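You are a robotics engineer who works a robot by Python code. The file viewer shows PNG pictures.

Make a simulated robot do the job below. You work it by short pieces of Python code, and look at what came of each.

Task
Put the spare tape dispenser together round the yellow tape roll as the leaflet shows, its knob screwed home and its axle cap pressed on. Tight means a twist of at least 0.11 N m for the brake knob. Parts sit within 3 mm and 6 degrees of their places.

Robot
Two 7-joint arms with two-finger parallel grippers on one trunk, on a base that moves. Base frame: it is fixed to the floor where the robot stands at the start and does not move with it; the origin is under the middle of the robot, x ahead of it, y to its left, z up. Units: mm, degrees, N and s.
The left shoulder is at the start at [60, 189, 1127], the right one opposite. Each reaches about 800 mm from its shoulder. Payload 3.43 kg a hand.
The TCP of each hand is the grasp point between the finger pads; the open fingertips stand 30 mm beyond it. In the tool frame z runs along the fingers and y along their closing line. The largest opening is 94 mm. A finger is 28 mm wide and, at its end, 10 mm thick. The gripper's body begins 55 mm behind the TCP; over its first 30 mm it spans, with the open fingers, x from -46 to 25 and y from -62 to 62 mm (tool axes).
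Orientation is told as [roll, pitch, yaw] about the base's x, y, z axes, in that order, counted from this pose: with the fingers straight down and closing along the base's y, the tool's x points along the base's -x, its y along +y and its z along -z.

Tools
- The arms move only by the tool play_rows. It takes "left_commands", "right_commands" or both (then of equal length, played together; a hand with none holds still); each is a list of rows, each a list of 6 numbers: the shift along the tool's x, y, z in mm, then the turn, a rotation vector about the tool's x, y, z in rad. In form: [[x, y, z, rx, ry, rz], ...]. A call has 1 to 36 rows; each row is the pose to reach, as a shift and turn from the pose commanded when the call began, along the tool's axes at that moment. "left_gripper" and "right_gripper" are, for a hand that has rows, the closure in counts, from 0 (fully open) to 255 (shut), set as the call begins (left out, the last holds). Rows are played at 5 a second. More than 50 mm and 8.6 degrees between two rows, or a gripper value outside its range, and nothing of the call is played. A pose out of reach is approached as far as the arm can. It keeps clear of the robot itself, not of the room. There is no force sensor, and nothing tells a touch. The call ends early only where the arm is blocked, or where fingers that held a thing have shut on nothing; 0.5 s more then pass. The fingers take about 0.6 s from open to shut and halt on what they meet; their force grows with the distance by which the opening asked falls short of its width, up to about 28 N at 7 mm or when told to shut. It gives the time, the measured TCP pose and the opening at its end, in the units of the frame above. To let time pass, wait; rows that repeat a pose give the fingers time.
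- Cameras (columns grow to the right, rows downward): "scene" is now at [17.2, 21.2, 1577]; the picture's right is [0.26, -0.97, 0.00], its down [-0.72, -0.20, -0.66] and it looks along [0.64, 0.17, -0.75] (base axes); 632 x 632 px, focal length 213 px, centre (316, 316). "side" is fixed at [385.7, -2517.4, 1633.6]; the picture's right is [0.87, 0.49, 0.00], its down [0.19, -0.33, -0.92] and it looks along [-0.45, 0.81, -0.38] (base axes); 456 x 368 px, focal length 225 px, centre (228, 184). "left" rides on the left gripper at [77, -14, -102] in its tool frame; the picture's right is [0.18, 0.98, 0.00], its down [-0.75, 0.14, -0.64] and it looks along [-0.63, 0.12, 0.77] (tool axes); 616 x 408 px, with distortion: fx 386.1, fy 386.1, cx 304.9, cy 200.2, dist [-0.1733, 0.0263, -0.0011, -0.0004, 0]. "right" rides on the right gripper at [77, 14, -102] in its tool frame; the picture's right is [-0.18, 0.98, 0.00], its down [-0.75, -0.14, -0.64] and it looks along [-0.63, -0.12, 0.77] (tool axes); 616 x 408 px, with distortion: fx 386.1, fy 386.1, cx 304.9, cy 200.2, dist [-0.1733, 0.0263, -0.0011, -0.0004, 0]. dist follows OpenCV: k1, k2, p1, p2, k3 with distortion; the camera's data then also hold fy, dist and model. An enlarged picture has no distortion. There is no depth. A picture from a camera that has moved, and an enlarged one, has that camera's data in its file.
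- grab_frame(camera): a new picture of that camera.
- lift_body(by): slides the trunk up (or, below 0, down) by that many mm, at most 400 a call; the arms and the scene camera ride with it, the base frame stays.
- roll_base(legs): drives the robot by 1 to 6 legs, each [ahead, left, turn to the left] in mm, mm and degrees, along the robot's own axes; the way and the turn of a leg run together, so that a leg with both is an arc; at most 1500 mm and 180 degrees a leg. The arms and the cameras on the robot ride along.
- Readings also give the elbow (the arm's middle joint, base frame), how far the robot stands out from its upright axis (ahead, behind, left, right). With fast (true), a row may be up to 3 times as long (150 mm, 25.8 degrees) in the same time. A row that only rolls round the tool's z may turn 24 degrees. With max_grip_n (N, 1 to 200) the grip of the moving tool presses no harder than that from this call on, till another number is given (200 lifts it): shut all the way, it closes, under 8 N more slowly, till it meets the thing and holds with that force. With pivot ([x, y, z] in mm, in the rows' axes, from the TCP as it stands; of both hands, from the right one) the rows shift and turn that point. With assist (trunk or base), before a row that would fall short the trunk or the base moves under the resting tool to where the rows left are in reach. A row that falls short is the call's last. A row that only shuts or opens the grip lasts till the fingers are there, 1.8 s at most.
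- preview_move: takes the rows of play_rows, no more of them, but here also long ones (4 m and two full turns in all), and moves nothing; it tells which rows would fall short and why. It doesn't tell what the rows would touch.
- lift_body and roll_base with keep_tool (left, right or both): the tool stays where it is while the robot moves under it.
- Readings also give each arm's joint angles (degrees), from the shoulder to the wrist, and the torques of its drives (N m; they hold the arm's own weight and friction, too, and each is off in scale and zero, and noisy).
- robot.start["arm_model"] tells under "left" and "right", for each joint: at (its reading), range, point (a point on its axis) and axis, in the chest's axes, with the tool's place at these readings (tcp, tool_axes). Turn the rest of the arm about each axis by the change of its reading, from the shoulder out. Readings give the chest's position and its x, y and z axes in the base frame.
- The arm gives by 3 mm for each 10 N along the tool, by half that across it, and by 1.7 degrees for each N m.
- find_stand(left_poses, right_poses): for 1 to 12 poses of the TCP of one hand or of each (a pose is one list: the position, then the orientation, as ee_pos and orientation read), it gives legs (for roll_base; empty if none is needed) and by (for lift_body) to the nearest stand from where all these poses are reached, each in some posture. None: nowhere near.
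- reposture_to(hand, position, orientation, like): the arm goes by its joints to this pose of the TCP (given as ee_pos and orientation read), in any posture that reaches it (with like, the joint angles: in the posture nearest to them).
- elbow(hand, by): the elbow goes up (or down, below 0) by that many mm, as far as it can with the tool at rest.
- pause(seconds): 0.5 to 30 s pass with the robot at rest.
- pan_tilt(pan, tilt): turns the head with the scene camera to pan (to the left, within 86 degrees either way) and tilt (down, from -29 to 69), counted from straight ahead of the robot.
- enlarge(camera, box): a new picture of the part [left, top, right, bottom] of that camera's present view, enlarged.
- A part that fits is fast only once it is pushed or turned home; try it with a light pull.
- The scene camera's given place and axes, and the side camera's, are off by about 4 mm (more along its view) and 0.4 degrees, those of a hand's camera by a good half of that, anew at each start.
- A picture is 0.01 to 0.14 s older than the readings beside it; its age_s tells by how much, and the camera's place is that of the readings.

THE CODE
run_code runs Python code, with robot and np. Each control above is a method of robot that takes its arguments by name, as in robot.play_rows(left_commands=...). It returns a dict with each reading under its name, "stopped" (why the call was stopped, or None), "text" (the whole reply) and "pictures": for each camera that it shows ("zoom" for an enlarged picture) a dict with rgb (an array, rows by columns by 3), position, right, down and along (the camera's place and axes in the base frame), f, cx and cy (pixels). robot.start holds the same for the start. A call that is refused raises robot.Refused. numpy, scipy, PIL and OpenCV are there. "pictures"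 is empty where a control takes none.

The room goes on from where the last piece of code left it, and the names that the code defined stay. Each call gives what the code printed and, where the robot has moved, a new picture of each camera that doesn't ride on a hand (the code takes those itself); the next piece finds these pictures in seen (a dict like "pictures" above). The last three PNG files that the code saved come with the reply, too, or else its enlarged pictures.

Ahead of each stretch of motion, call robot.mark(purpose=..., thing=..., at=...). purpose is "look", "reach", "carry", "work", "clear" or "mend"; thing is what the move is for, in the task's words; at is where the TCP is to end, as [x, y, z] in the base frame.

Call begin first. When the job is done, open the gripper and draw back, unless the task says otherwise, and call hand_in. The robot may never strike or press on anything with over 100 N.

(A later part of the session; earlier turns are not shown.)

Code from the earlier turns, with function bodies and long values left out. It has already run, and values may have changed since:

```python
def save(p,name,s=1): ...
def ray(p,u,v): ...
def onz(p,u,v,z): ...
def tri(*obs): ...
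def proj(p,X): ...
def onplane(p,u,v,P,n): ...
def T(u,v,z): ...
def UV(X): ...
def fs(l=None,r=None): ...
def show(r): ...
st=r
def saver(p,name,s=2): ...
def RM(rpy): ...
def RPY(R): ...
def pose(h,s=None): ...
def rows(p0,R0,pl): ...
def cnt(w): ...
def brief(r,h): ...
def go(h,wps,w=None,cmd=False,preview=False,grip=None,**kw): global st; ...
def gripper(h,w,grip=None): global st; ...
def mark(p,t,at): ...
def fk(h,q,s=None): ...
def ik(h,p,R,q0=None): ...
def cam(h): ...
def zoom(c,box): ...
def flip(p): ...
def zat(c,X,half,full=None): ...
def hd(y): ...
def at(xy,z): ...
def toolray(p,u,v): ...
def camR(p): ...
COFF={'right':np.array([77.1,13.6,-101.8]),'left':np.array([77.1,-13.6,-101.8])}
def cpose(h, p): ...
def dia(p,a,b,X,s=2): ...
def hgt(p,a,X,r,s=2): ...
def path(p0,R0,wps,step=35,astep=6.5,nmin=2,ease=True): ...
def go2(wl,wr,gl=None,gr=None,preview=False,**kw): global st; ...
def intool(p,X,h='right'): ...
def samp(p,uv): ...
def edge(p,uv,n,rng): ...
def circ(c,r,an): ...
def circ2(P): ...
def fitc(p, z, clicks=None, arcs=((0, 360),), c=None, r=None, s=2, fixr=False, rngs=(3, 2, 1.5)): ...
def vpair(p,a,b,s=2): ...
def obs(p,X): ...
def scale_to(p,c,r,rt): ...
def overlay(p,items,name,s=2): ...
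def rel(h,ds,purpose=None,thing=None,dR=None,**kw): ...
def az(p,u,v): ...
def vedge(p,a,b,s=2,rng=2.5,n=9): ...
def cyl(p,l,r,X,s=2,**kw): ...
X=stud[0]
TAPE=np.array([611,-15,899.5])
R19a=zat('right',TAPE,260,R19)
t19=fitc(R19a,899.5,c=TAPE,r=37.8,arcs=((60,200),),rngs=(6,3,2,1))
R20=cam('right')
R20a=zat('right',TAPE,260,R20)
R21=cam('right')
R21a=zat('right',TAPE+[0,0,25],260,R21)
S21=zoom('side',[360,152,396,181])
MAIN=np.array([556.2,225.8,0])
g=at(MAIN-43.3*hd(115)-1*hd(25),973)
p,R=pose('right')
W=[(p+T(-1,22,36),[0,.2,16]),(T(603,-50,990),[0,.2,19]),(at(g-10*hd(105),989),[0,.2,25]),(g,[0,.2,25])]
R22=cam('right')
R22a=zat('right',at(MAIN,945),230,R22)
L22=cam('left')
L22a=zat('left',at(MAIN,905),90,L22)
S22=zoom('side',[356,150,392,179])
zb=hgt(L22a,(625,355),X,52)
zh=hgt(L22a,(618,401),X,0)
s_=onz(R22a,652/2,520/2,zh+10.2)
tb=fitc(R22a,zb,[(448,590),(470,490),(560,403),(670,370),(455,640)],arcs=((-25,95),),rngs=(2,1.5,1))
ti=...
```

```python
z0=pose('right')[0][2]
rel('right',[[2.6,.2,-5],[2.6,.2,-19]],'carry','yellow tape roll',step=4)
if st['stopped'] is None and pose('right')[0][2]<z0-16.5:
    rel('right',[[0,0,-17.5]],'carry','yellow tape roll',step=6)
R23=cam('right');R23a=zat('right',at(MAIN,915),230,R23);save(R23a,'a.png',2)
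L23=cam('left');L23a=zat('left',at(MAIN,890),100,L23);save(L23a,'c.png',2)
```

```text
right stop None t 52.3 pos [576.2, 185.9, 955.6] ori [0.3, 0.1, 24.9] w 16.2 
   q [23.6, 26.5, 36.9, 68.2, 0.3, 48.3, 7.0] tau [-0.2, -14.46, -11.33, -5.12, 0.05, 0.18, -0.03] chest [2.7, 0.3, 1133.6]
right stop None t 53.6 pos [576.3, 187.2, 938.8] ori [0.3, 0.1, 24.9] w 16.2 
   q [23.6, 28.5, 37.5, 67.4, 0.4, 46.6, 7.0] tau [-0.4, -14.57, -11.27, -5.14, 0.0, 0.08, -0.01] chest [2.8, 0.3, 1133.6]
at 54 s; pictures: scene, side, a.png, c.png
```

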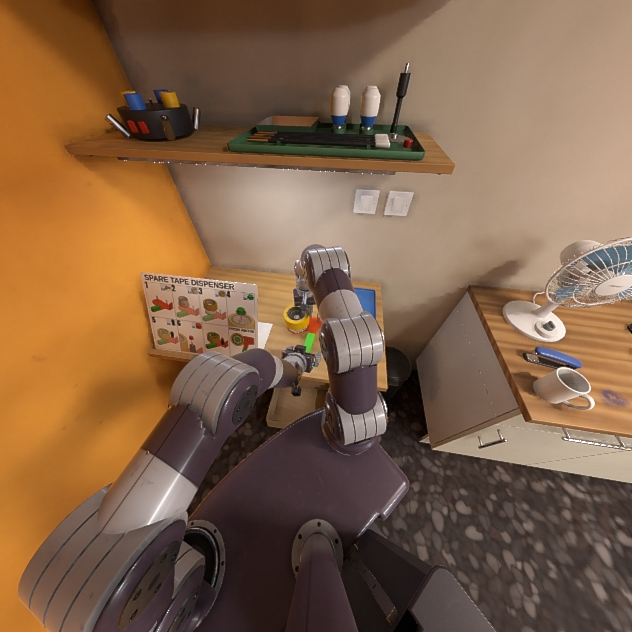

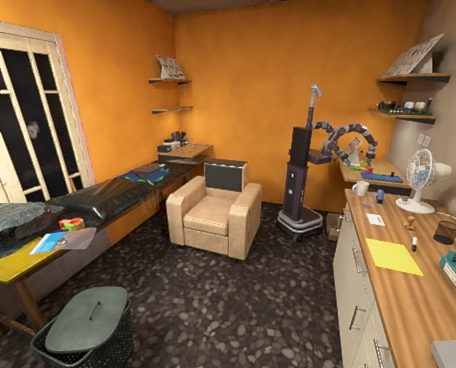

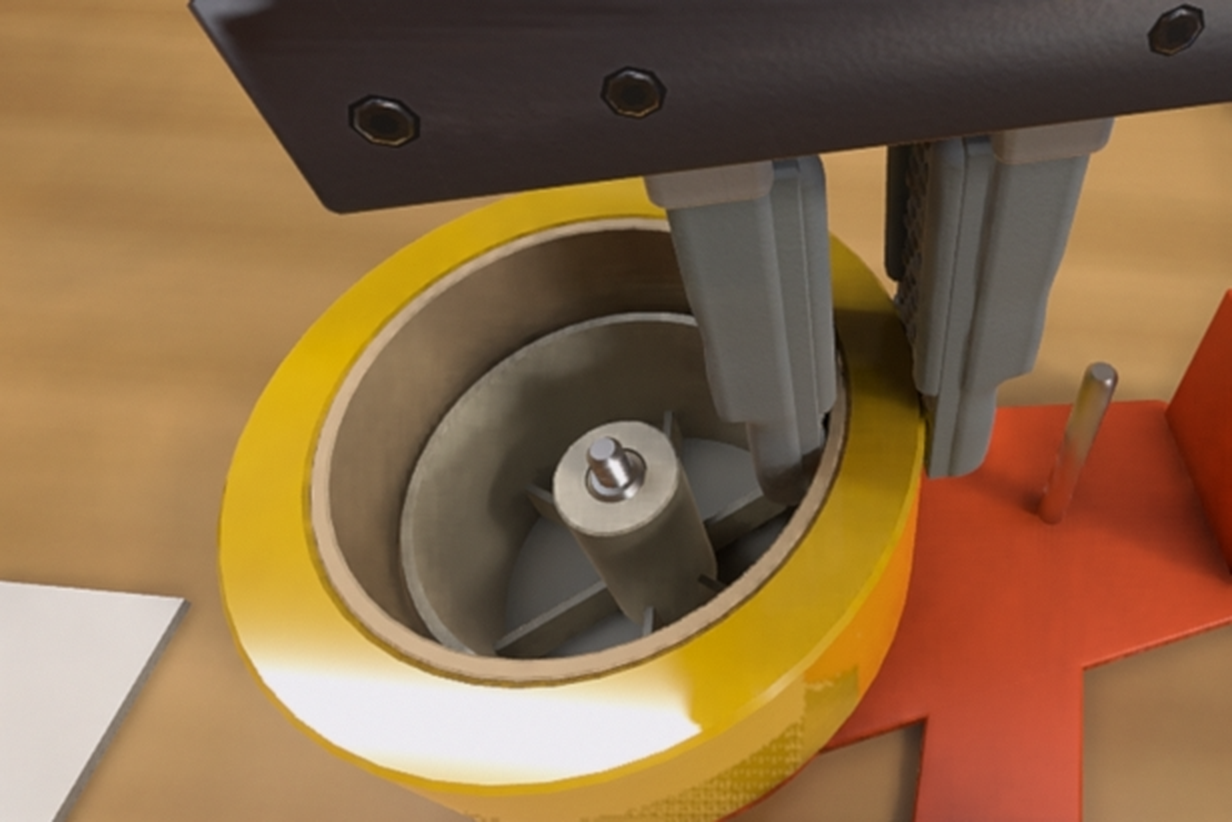

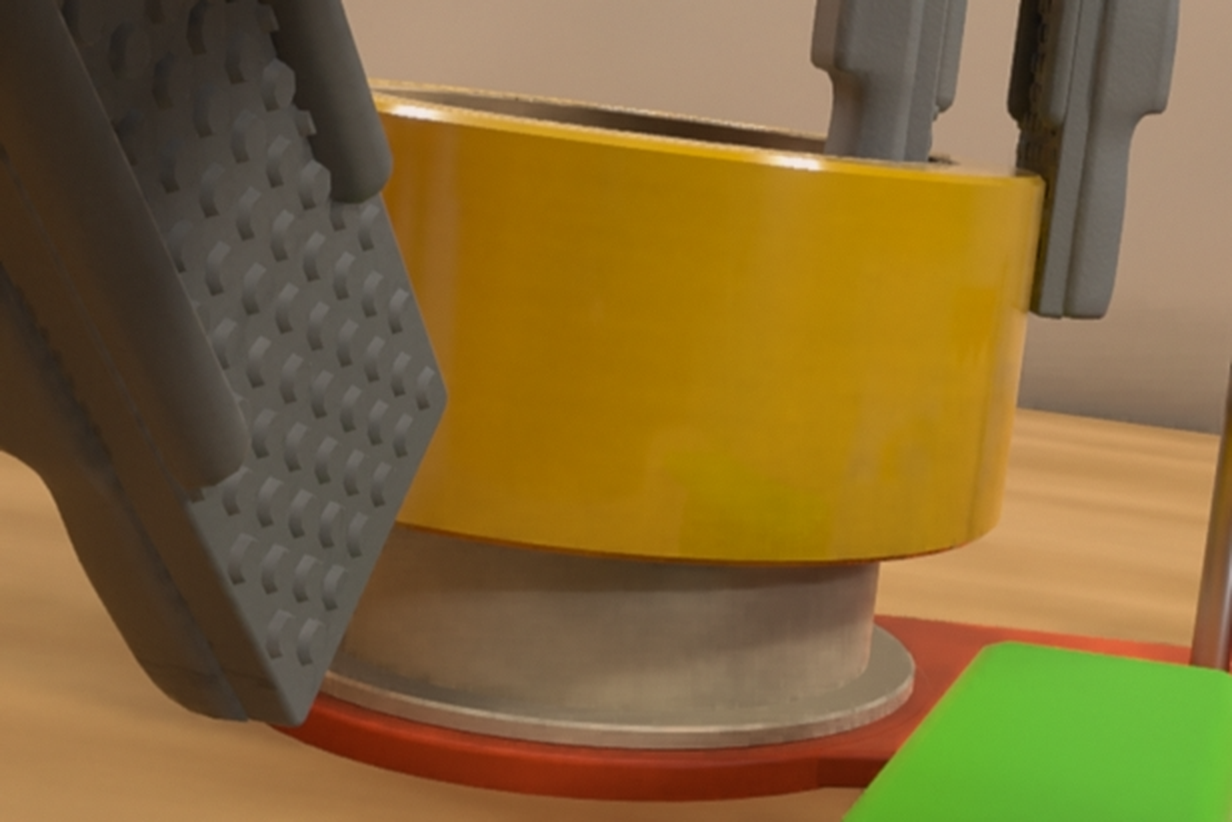

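```python
mark('clear','yellow tape roll',pose('right')[0])
gripper('right',30)
R24=cam('right');R24a=zat('right',at(MAIN,905),200,R24);save(R24a,'a.png',2)
L24=cam('left');L24a=zat('left',at(MAIN,890),100,L24);save(L24a,'c.png',2)
print(st['text'])
```

```text
right stop None t 54.2 pos [575.3, 187.0, 939.1] ori [0.3, 0.2, 24.9] w 30.1 
   q [23.6, 28.5, 37.5, 67.5, 0.4, 46.6, 7.0] tau [0.05, -13.41, -10.47, -4.64, 0.05, 0.12, -0.07] chest [2.5, 0.2, 1133.6]
time_s: 54.2
left_ee_pos: [393.0, 134.2, 923.0]
left_orientation: [-0.1, -45.1, 4.8]
left_gripper_width: 94.1
left_joint angles: [-60.9, 23.9, 46.2, 85.4, 19.1, -21.4, -10.9]
left_joint torques: [-0.52, -12.47, -9.7, -4.12, -0.02, -0.78, 0.05]
left_elbow: [102.9, 134.7, 1298.9]
right_ee_pos: [575.3, 187.0, 939.1]
right_orientation: [0.3, 0.2, 24.9]
right_gripper_width: 30.1
right_joint angles: [23.6, 28.5, 37.5, 67.5, 0.4, 46.6, 7.0]
right_joint torques: [0.05, -13.41, -10.47, -4.64, 0.05, 0.12, -0.07]
right_elbow: [389.1, 67.8, 1304.2]
right joints allow a turn about the tool's z of: [160.0, -180.0]
trunk travel left (down, up): [-702.0, 288.0]
robot x, y, heading: [0.2, -1.7, 55.9]
stands out: [531.0, 247.0, 276.0, 426.0]
chest position: [2.5, 0.2, 1133.6]
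chest axes: [[0.5622, 0.827, -0.0013], [-0.827, 0.5622, 0.0016], [0.002, 0.0002, 1.0]]
head pan, tilt: [-37.9, 49.9]
at 54 s; pictures: scene, side, a.png, c.png
```

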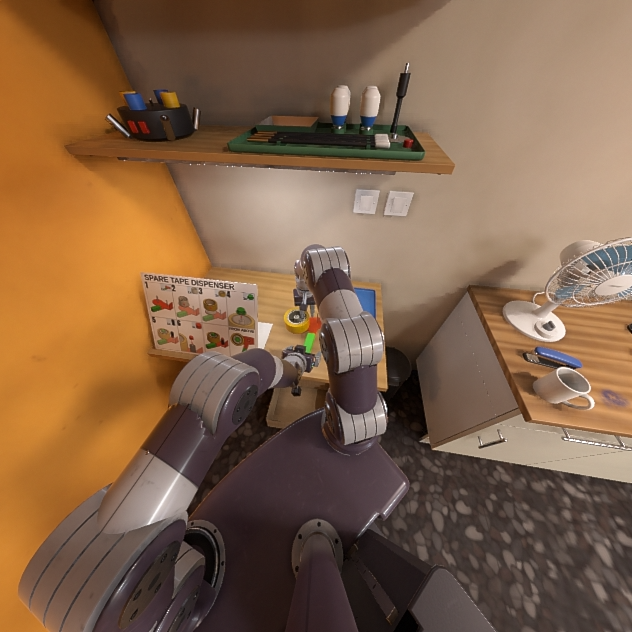

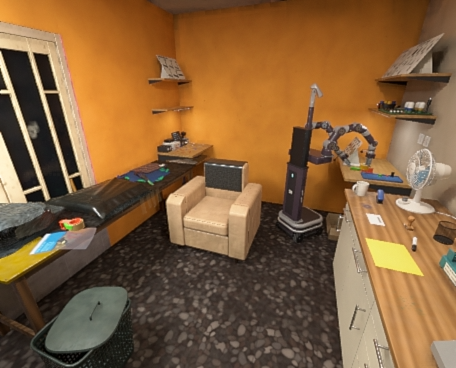

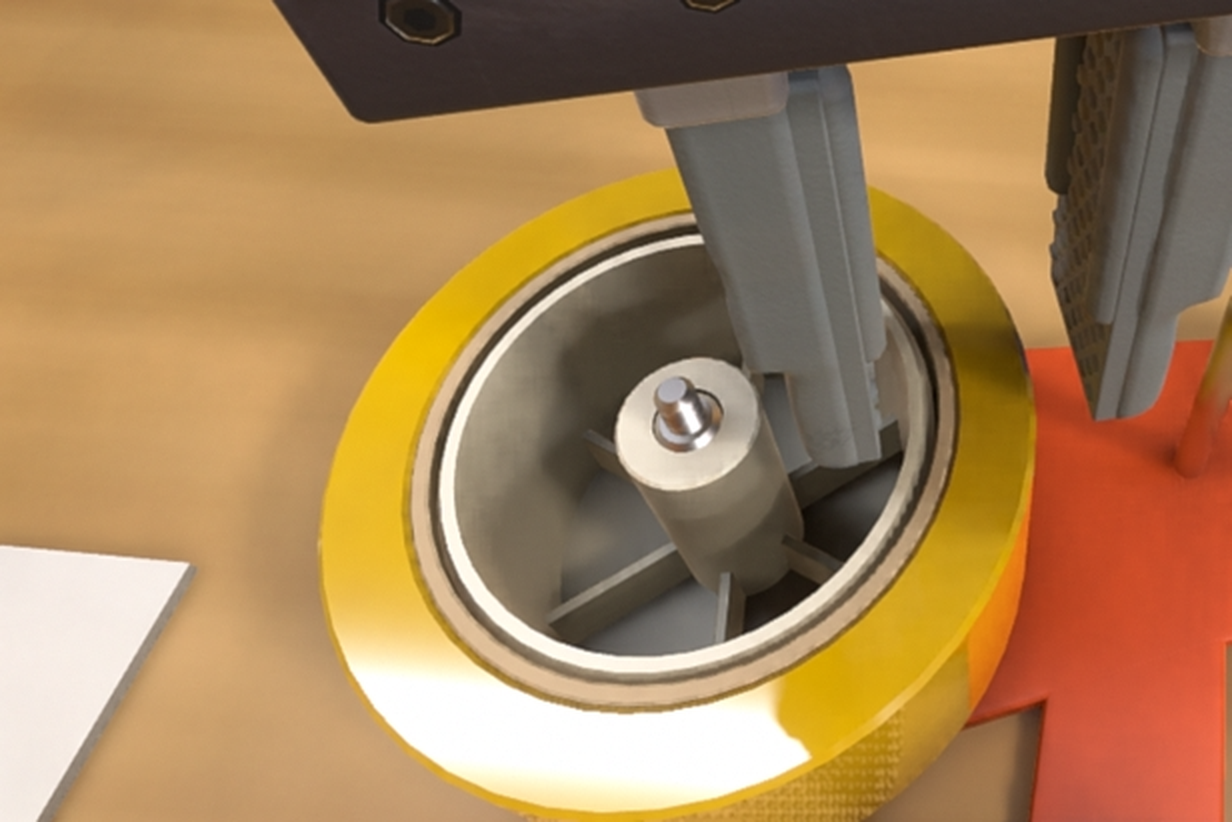

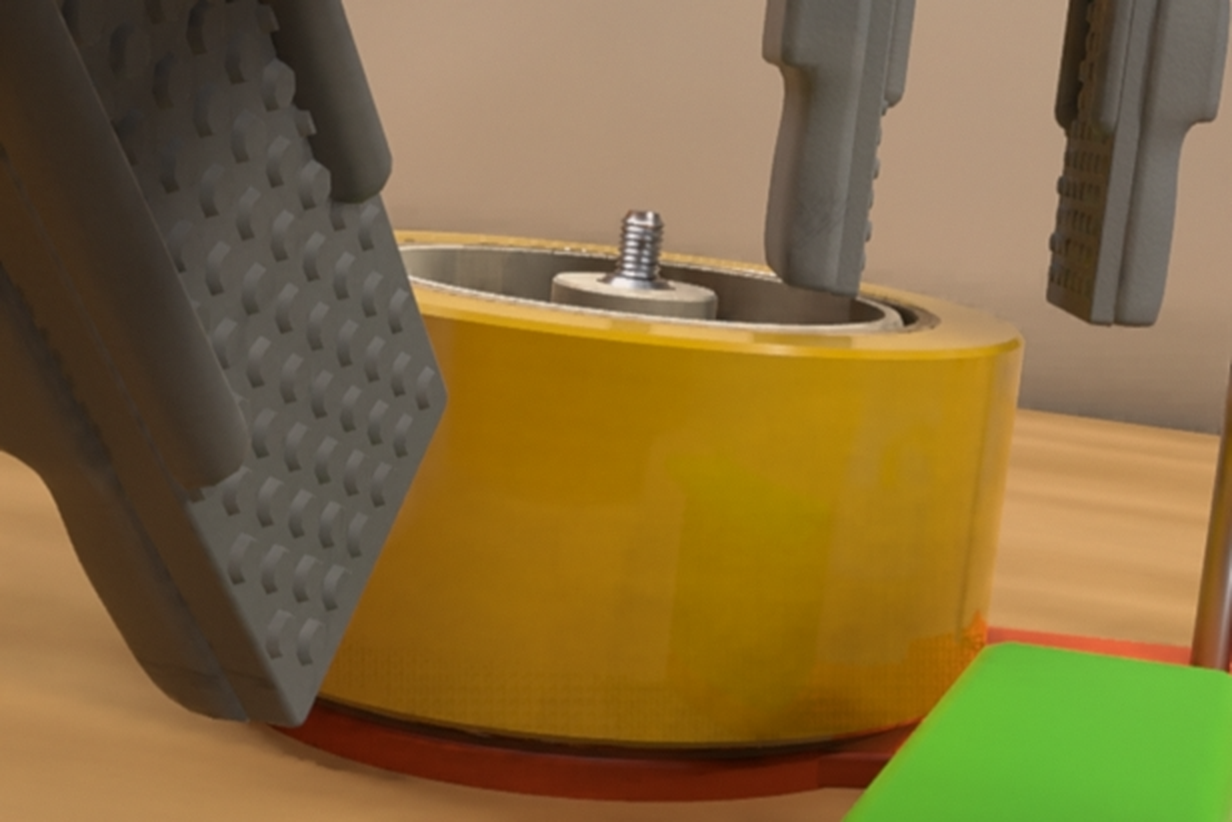

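```python
KNB=np.array([690.8,44,868.5]);p,R=pose('right')
W=[(p+[2,-3,19],[0,0,30]),(T(655,-5,956),[0,0,72]),(at(KNB,912),[0,0,100])]
go('right',W,preview=True)
mark('reach','brake knob',W[-1][0])
go('right',W,w=46,step=30)
R25=cam('right');saver(R25,'r.png');R25a=zat('right',KNB,110,R25);save(R25a,'a.png',2)
L25=cam('left');L25a=zat('left',KNB+[0,0,10],55,L25);save(L25a,'c.png',2)
S25=zoom('side',[364,152,400,181])
```

```text
14 every row is in reach
right stop None t 57.6 pos [691.6, 44.3, 911.5] ori [0.3, 0.0, 100.3] w 46.2 
   q [44.5, 45.0, 29.1, 53.4, 0.0, 52.7, -89.0] tau [-0.22, -16.42, -10.74, -4.75, -0.08, 0.06, 0.0] chest [2.9, -0.2, 1133.6]
at 58 s; pictures: scene, side, r.png, a.png, c.png
```

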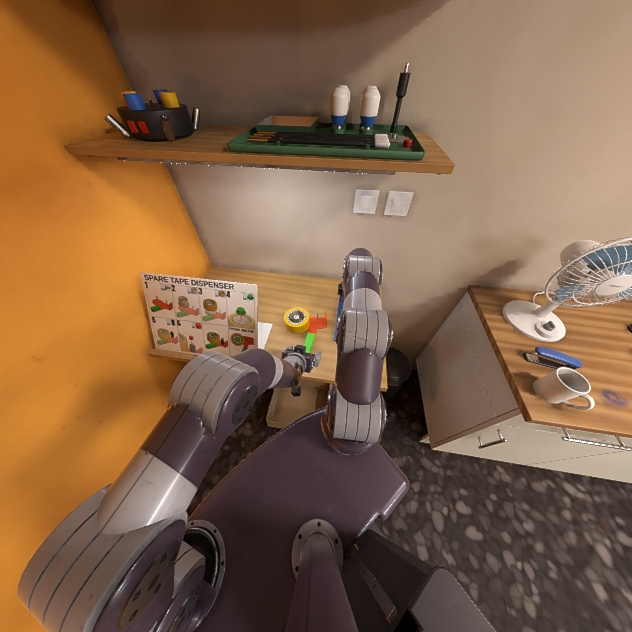

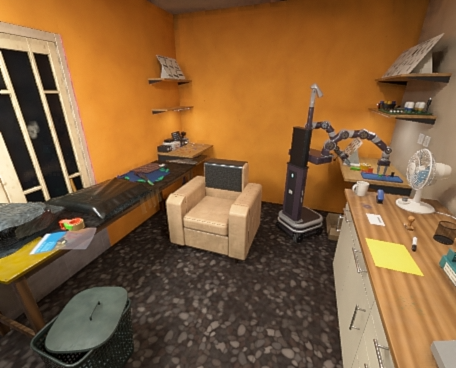

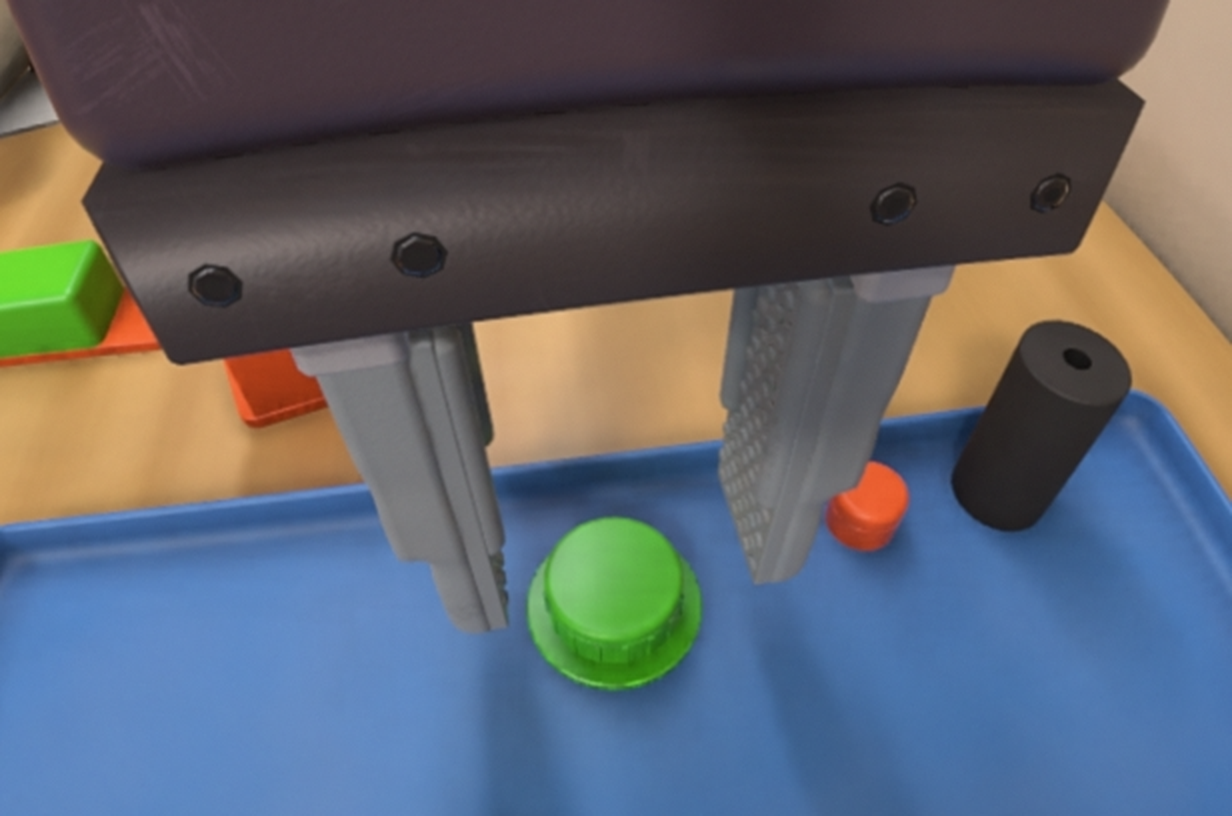

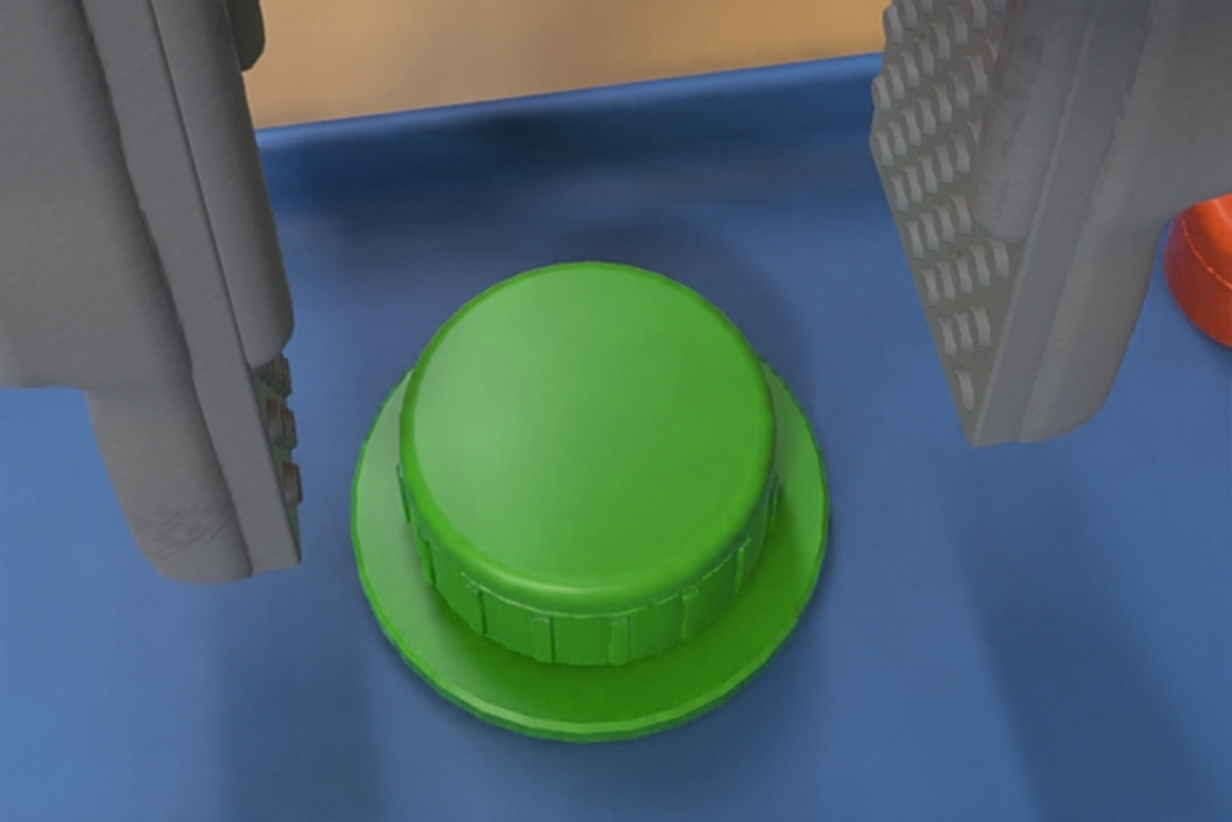

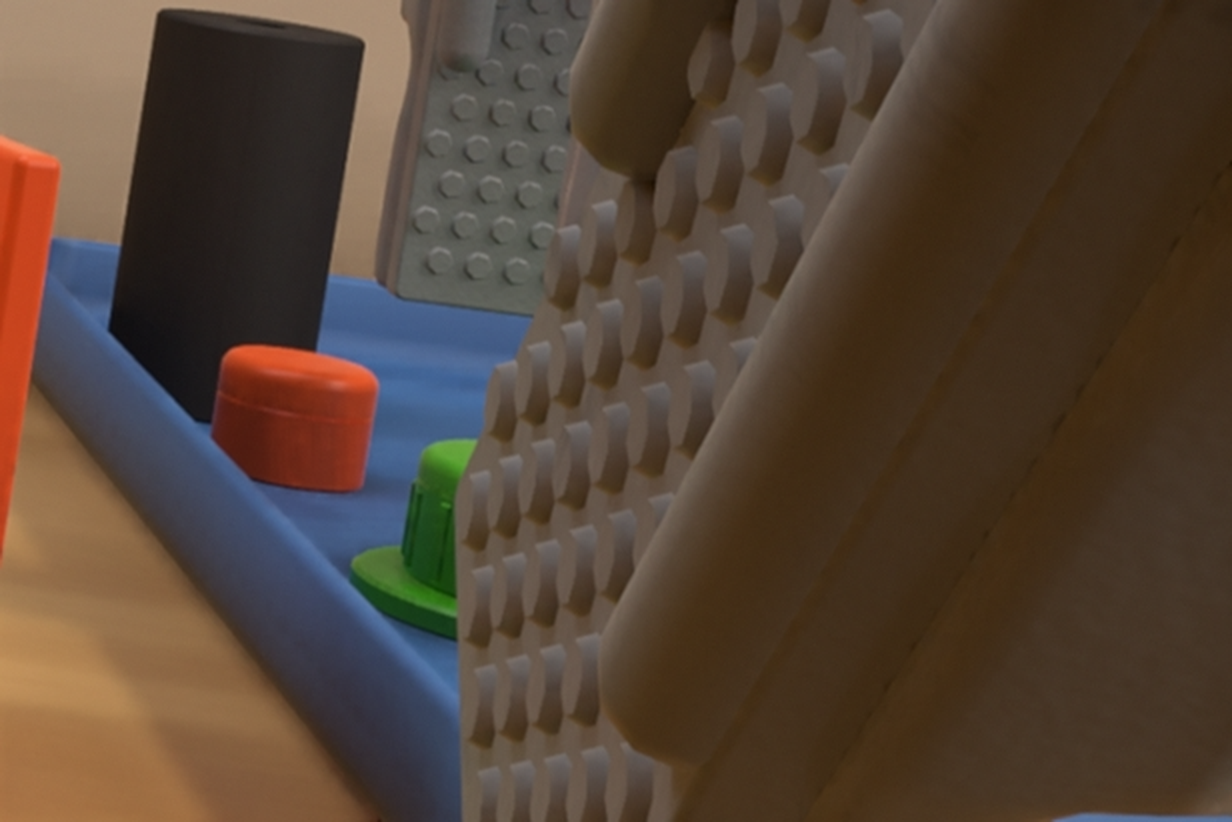

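```python
kf=fitc(R25a,854.3,[(351,510),(380,420),(362,580),(829,500),(790,400),(815,580)],arcs=((60,115),(-115,-60)),rngs=(2,1.5,1));print(kf,scale_to(R25a,kf[0],kf[1],20))
kt=fitc(R25a,867,[(400,440),(470,300),(590,261),(710,305),(775,430)],arcs=((-55,55),(75,90),(-90,-75)),rngs=(2,1.5,1));print(kt,scale_to(R25a,kt[0],kt[1],15))
print('in tool',intool(R25a,scale_to(R25a,kf[0],kf[1],20)),intool(R25a,scale_to(R25a,kt[0],kt[1],15)),cpose('right',R25a))
for u,v in [(299,565),(974,446),(871,138)]:
    o,d=toolray(R25a,u/2,v/2);o=COFF['right'];print(o+d*(30-o[2])/d[2])
p,R=pose('right');c=p+R@[-14,-23.5,30]
print('left cam: tip z',hgt(L25a,(397,297),c,0),'flange top',hgt(L25a,(352,563),KNB,0),'flange bottom',hgt(L25a,(350,583),KNB,0))
CAP=np.array([752,66.4,866]);ROL=np.array([792,74.5,902])
print('cap top',hgt(L25a,(300,362),CAP,0),'bottom',hgt(L25a,(287,488),CAP,9),'roller top',hgt(L25a,(262,28),ROL,0),cyl(L25a,((155,30),(113,310)),((361,60),(320,340)),ROL),cyl(L25a,((217,400),(213,430)),((372,425),(364,475)),CAP))
print('roller',onz(R25,616-1077/2,408-359/2,902))
```

```text
(array([688.601,  42.796, 854.3  ]), 19.591, 0.22) [688.557  44.435 850.97 ]
(array([688.391,  42.672, 867.   ]), 14.737, 0.11) [688.35  44.07 864.38]
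in tool [-2.127  0.527 60.964] [-1.805  0.867 47.555] [689.771  42.494 911.93 ]
[14.37  23.329 30.   ]
[ 14.303 -23.868  30.   ]
[-12.684 -23.777  30.   ]
left cam: tip z 883.107940587798 flange top 857.2026597309618 flange bottom 855.0867296953587
cap top 868.4402994527252 bottom 854.9122804294958 roller top 904.193725804146 (np.float64(1.43), np.float64(25.93)) (np.float64(1.48), np.float64(18.05))
roller [788.395  72.634 902.   ]
at 58 s; pictures: none, as the robot has not moved
```

```python
p,R=pose('right');g=p+1.3*hd(190)+.3*hd(100)+[0,0,-24.6]
mark('reach','brake knob',g)
go('right',[(g,[0,0,100.3])],step=9)
R26=cam('right');R26a=zat('right',KNB,120,R26);save(R26a,'a.png',2)
L26=cam('left');L26a=zat('left',KNB+[0,0,10],55,L26);save(L26a,'c.png',2)
```

```text
right stop None t 59.1 pos [691.2, 44.4, 886.9] ori [-0.2, 0.5, 100.2] w 46.2 
   q [44.2, 47.2, 30.2, 52.8, -0.5, 49.3, -88.3] tau [-0.19, -16.47, -10.83, -4.62, -0.04, 0.06, -0.04] chest [3.0, -0.2, 1133.6]
at 59 s; pictures: scene, side, a.png, c.png
```

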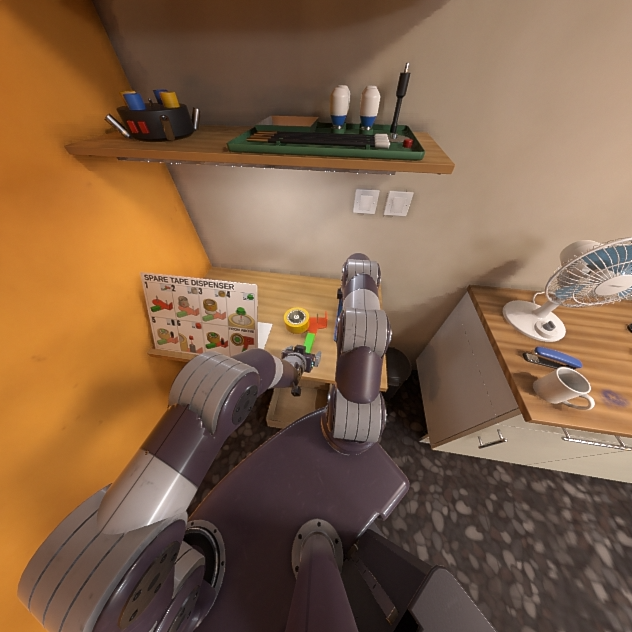

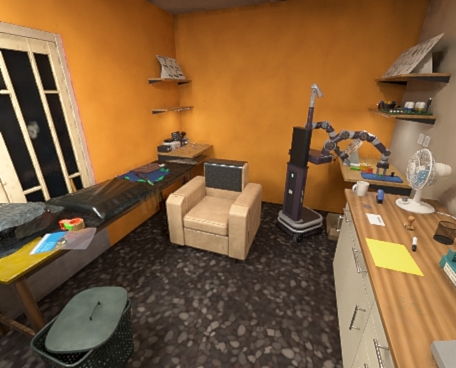

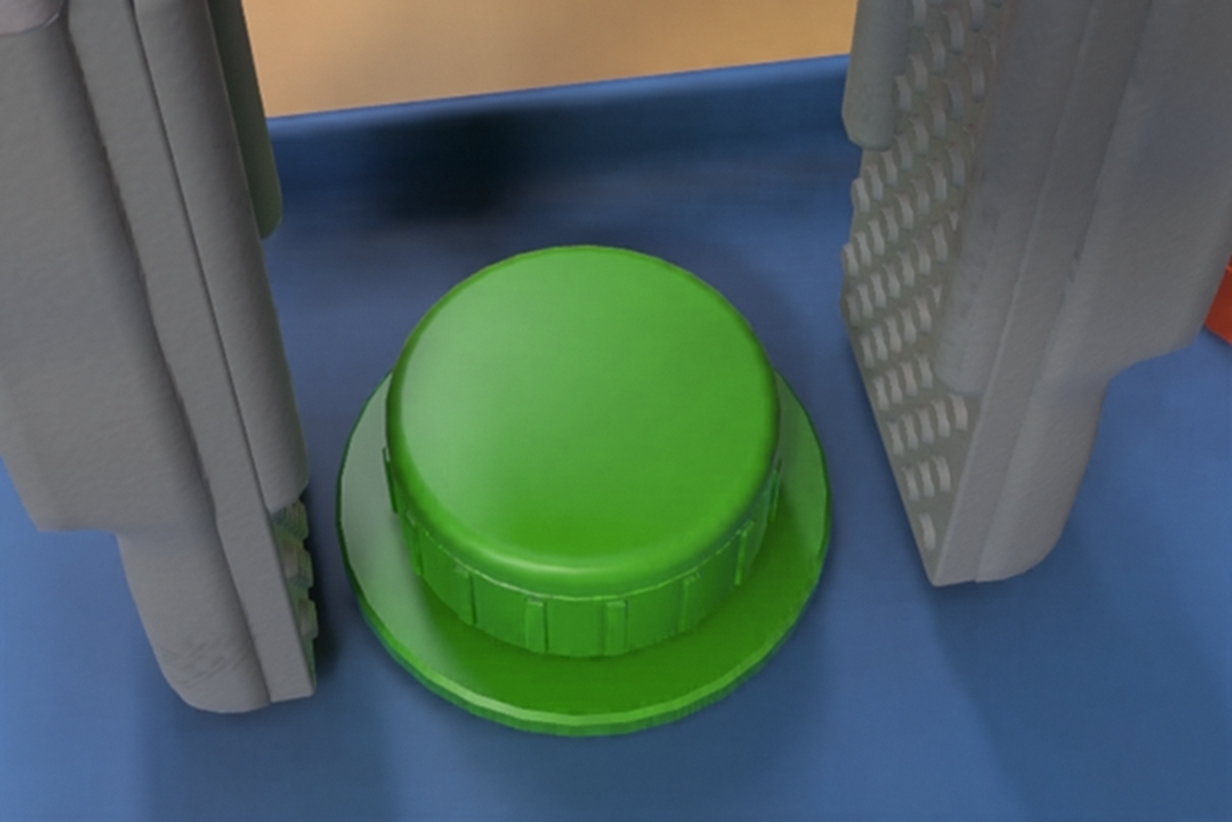

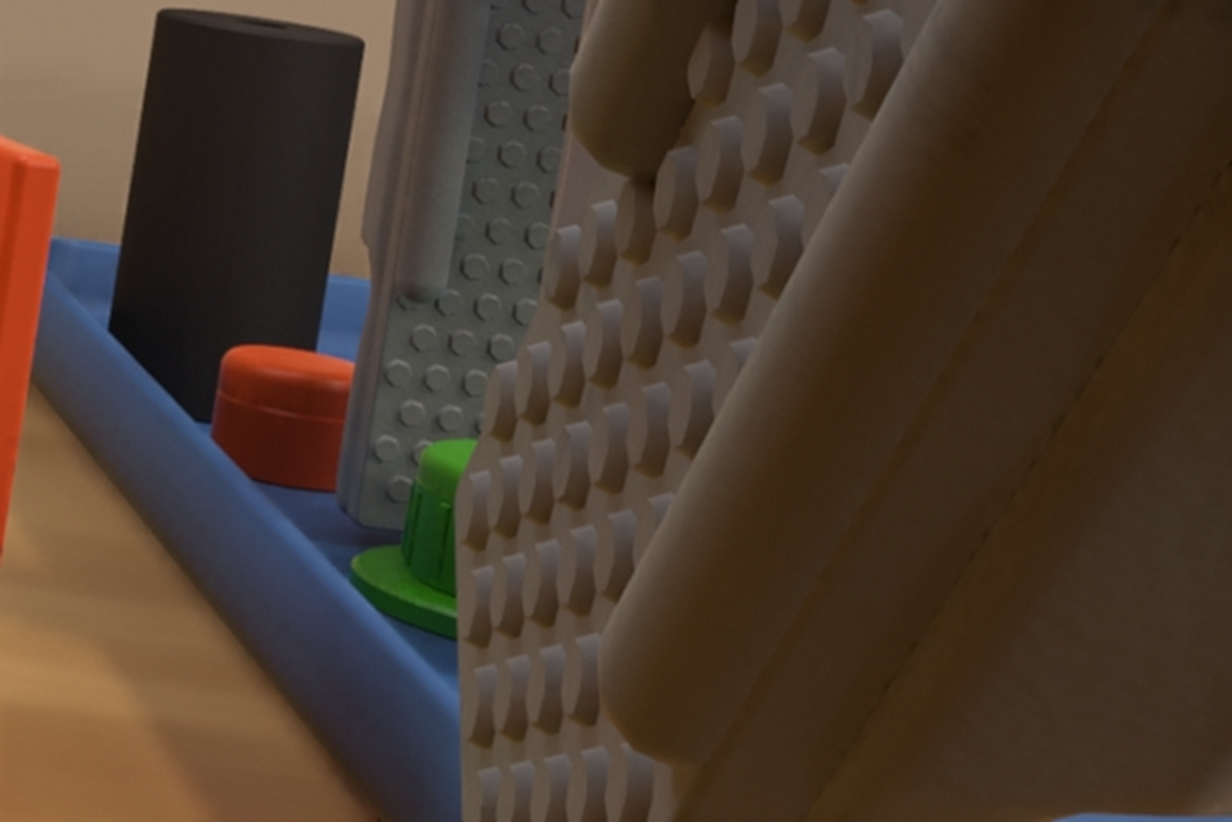

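```python
p,R=pose('right');c=p+R@[-14,-23.5,30]
tipz=hgt(L26a,(358,523),c,0);print('tip above flange',tipz-857.2)
k26=fitc(R26a,855,[(336,510),(365,410),(350,585),(831,500),(795,400),(817,580)],arcs=((60,115),(-115,-60)),rngs=(2,1.5,1));print(k26,intool(R26a,scale_to(R26a,k26[0],k26[1],19.74)))
if tipz>857.4:
    gripper('right',0)
    R27=cam('right');R27a=zat('right',KNB,120,R27);save(R27a,'a.png',2)
    k27=fitc(R27a,855,c=k26[0]+hd(10),r=k26[1],arcs=((115,245),),rngs=(6,3,1.5));print(k27)
```

```text
tip above flange 0.7561799057658618
(array([688.478,  43.967, 855.   ]), 19.64, 0.37) [-0.313  0.373 32.46 ]
right stop None t 59.6 pos [691.5, 43.2, 887.4] ori [-0.1, 0.5, 100.2] w 29.2 
   q [44.3, 47.5, 30.0, 52.6, -0.5, 49.7, -88.4] tau [0.03, -15.38, -10.73, -4.91, -0.03, 0.04, -0.06] chest [2.8, -0.2, 1133.6]
(array([691.352,  46.506, 855.   ]), 21.266, 0.61)
at 60 s; pictures: scene, side, a.png
```

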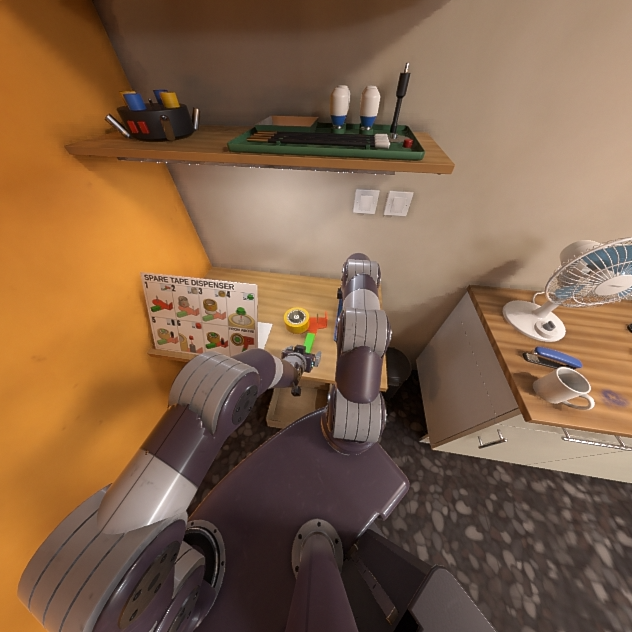

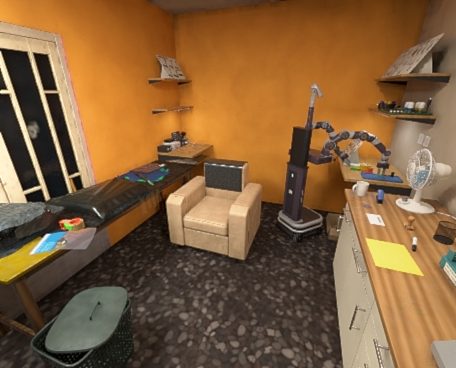

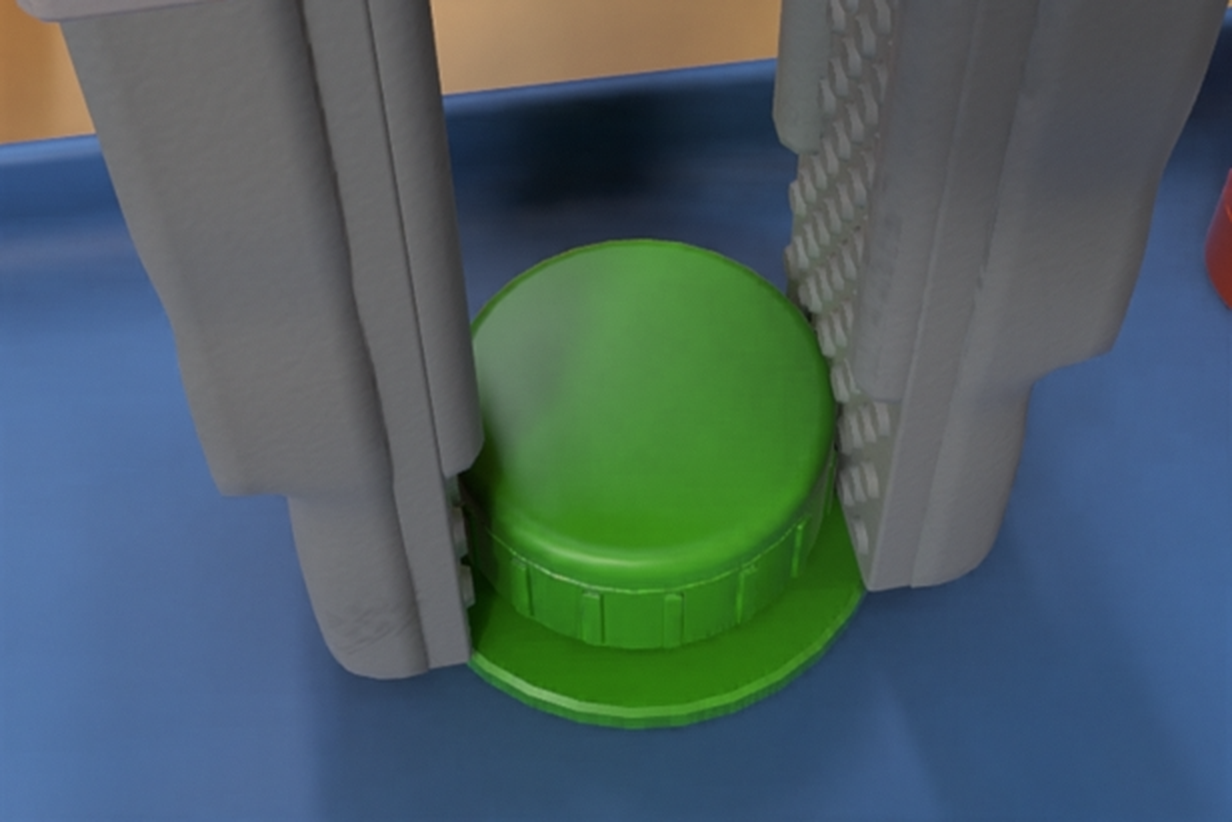

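```python
p,R=pose('right');MAIN=np.array([557.3,225.6,0])
W=[(p+[-1,1,30],[0,.3,104]),(T(660,-25,958),[0,.2,128]),(T(600,105,963),[0,.2,170]),(at(MAIN,953),[0,.2,182])]
go('right',W,preview=True)
mark('carry','brake knob',W[-1][0])
go('right',W,w=0,step=20)
R28=cam('right');saver(R28,'r.png');R28a=zat('right',at(MAIN,915),220,R28);save(R28a,'a.png',2)
L28=cam('left');L28a=zat('left',at(MAIN,918),52,L28);save(L28a,'c.png',2)
S28=zoom('side',[356,150,392,179])
```

```text
15 every row is in reach
right stop None t 63.4 pos [556.1, 227.2, 952.8] ori [0.0, 0.1, -178.3] w 29.1 
   q [17.9, 29.0, 34.5, 67.8, 0.0, 48.4, -143.9] tau [0.04, -14.48, -10.55, -4.62, -0.01, 0.09, -0.02] chest [2.6, 0.4, 1133.6]
at 63 s; pictures: scene, side, r.png, a.png, c.png
```

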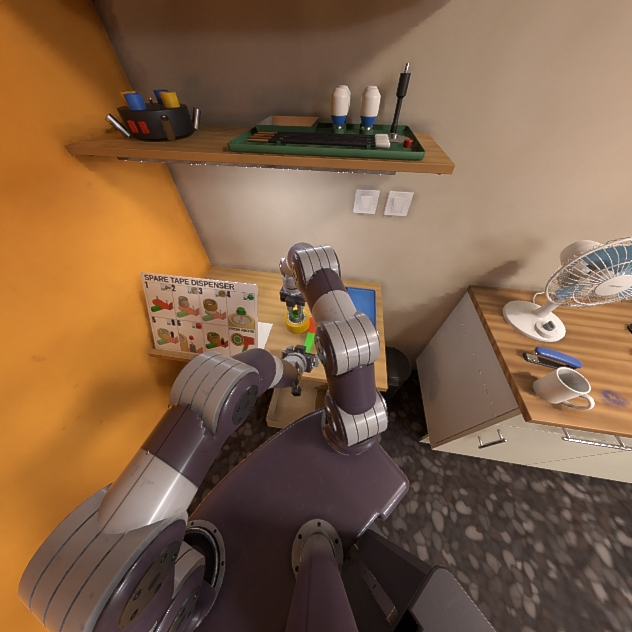

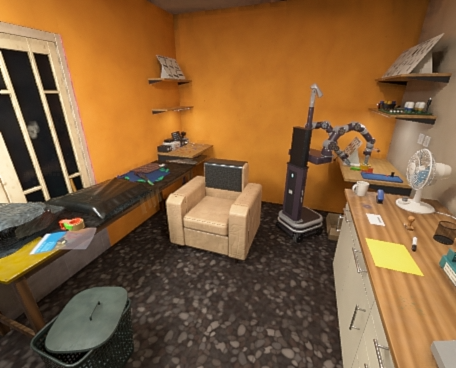

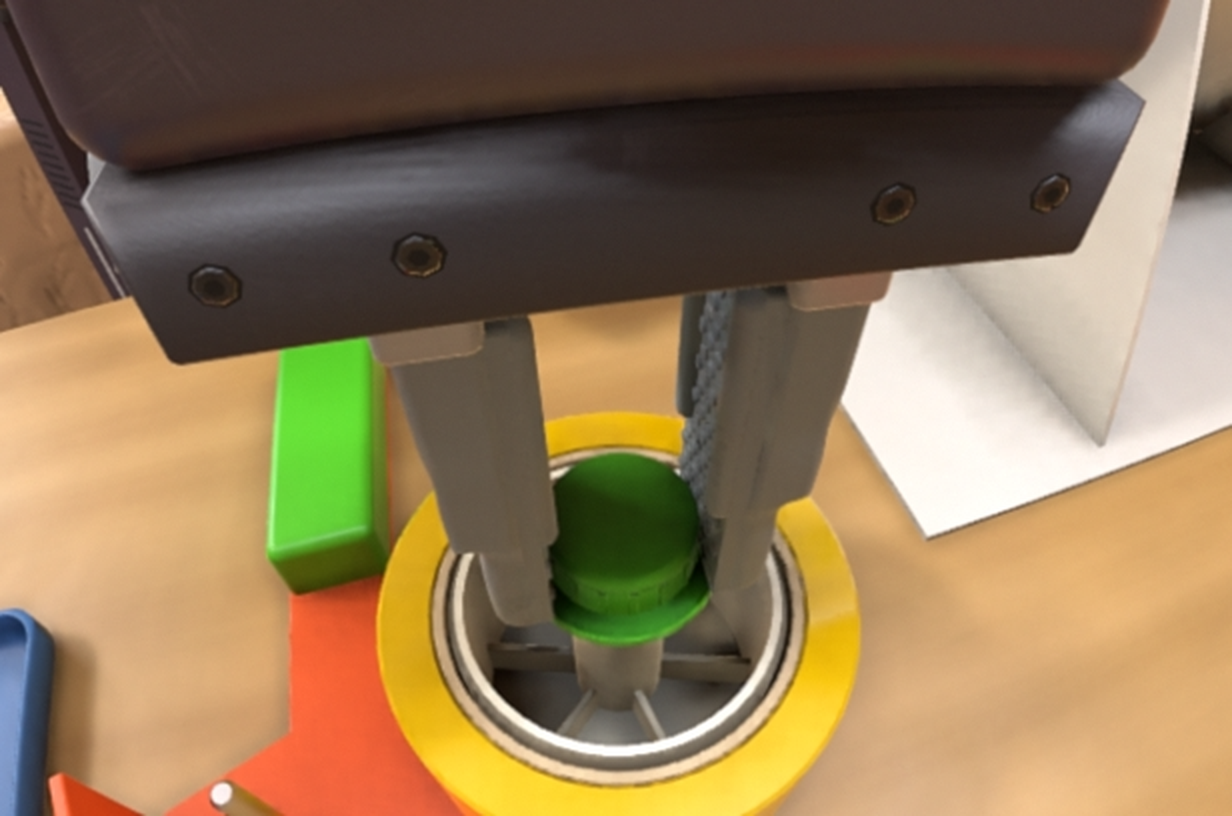

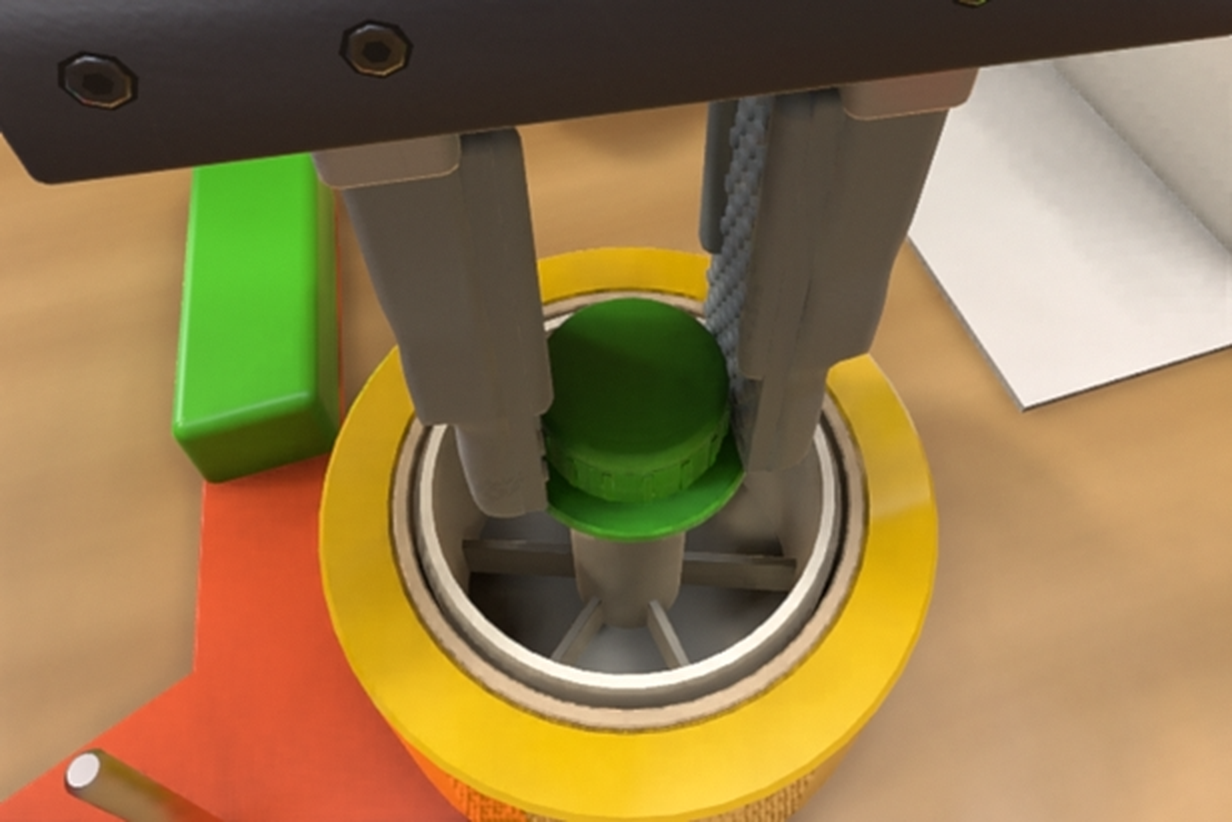

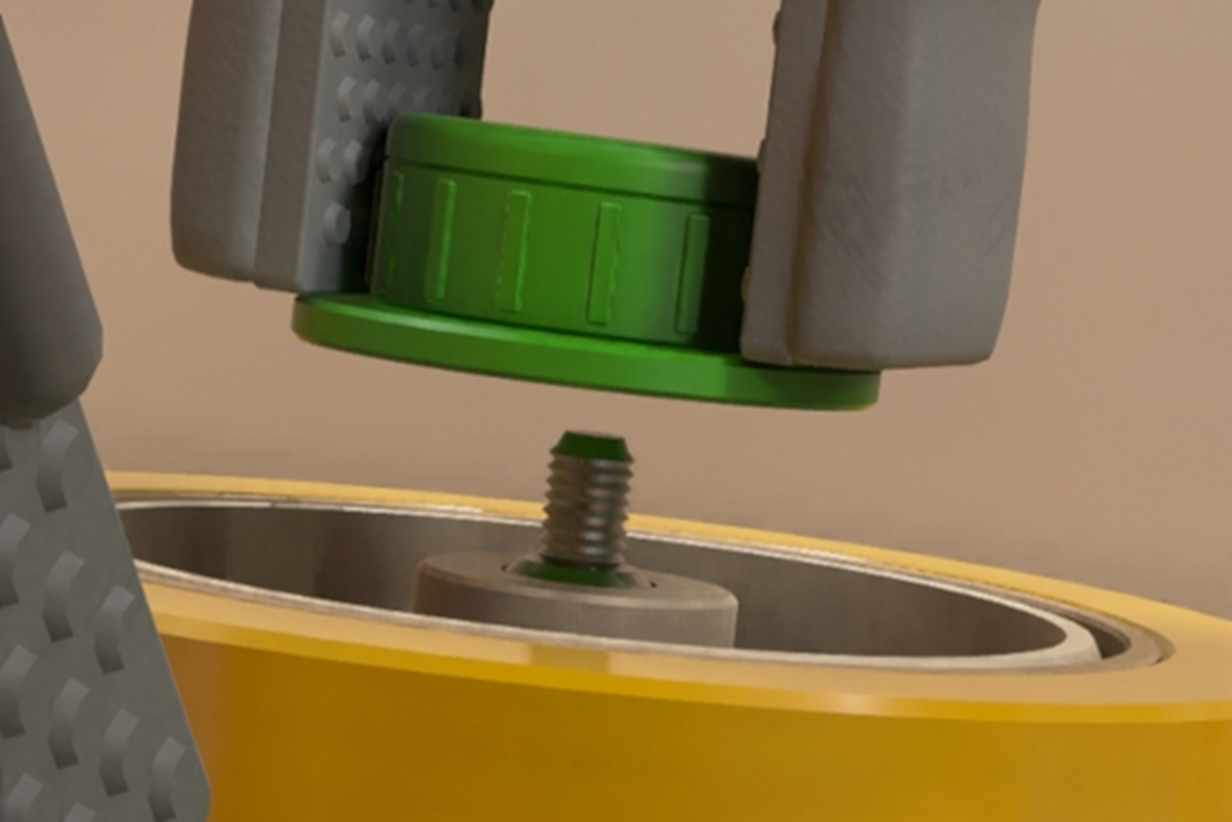

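```python
print('left: flange',cyl(L28a,((293,310),(292,325)),((879,380),(878,396)),X,rng=4),'boss',cyl(L28a,((417,580),(414,605)),((738,612),(735,640)),X,rng=4),'stud',cyl(L28a,((550,452),(550,456)),((635,459),(635,463)),X,rng=3))
zb=hgt(L28a,(583,389),X,19.6);zft=hgt(L28a,(587,348),X,19.6);zh=hgt(L28a,(577,597),X,10.4);zs=hgt(L28a,(595,434),X,0);zkt=hgt(L28a,(602,133),X,0)
print('knob bottom',zb,'flange top',zft,'hub top',zh,'stud top',zs,'knob top',zkt)
rim=fitc(R28a,zh,[(432,510),(470,605),(625,674),(775,595),(824,490)],arcs=((80,275),),rngs=(2,1.5,1));print('hub rim',rim)
def tocam(p,X): return camR(p).T@(np.array(X)-p['position'])
def fromcam(p,x): return camR(p)@x+p['position']
a=fitc(R26a,868,[(387,420),(450,293),(585,244),(715,293),(781,420)],arcs=((-55,55),(75,90),(-90,-75)),rngs=(2,1.5,1))
b=fitc(R27a,868+R27a['position'][2]-R26a['position'][2],[(490,303),(560,254),(640,239),(770,287),(836,415)],arcs=((-55,50),),rngs=(2,1.5,1));print(a,b)
b=fitc(R27a,b[0][2],c=b[0],r=a[1],fixr=True,arcs=((-55,50),),rngs=(3,1.5,1))
sh=tocam(R27a,b[0])-tocam(R26a,a[0]);print('shift',sh)
kc=fromcam(R28a,tocam(R26a,k26[0])+sh);kc=onz(*obs(R28a,kc),zft-.7);kt=onz(*obs(R28a,fromcam(R28a,tocam(R27a,b[0]))),zkt-1.5);print('knob',kc,kt,'in tool',intool(R28a,kc))
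R28b=zat('right',at(MAIN,925),110,R28);overlay(R28b,[(kc,19.75),(kt,14.8),rim],'a.png');save(S28,'s.png',2.5)
```

```text
left: flange (np.float64(1.96), np.float64(39.86)) boss (np.float64(0.77), np.float64(21.81)) stud (np.float64(0.94), np.float64(5.58))
knob bottom 920.8520864865096 flange top 923.5112571498726 hub top 906.3493181505788 stud top 916.5503346141908 knob top 937.1131472396544
hub rim (array([557.821, 226.505, 906.349]), 33.164, 0.1)
(array([688.414,  44.319, 868.   ]), 14.632, 0.19) (array([692.373,  43.958, 869.6  ]), 14.227, 0.13)
shift [ 1.003  0.537 -0.459]
knob [557.944 227.048 922.811] [557.556 227.074 935.613] in tool [ 2.194 -0.369 31.058]
at 63 s; pictures: a.png, s.png
```

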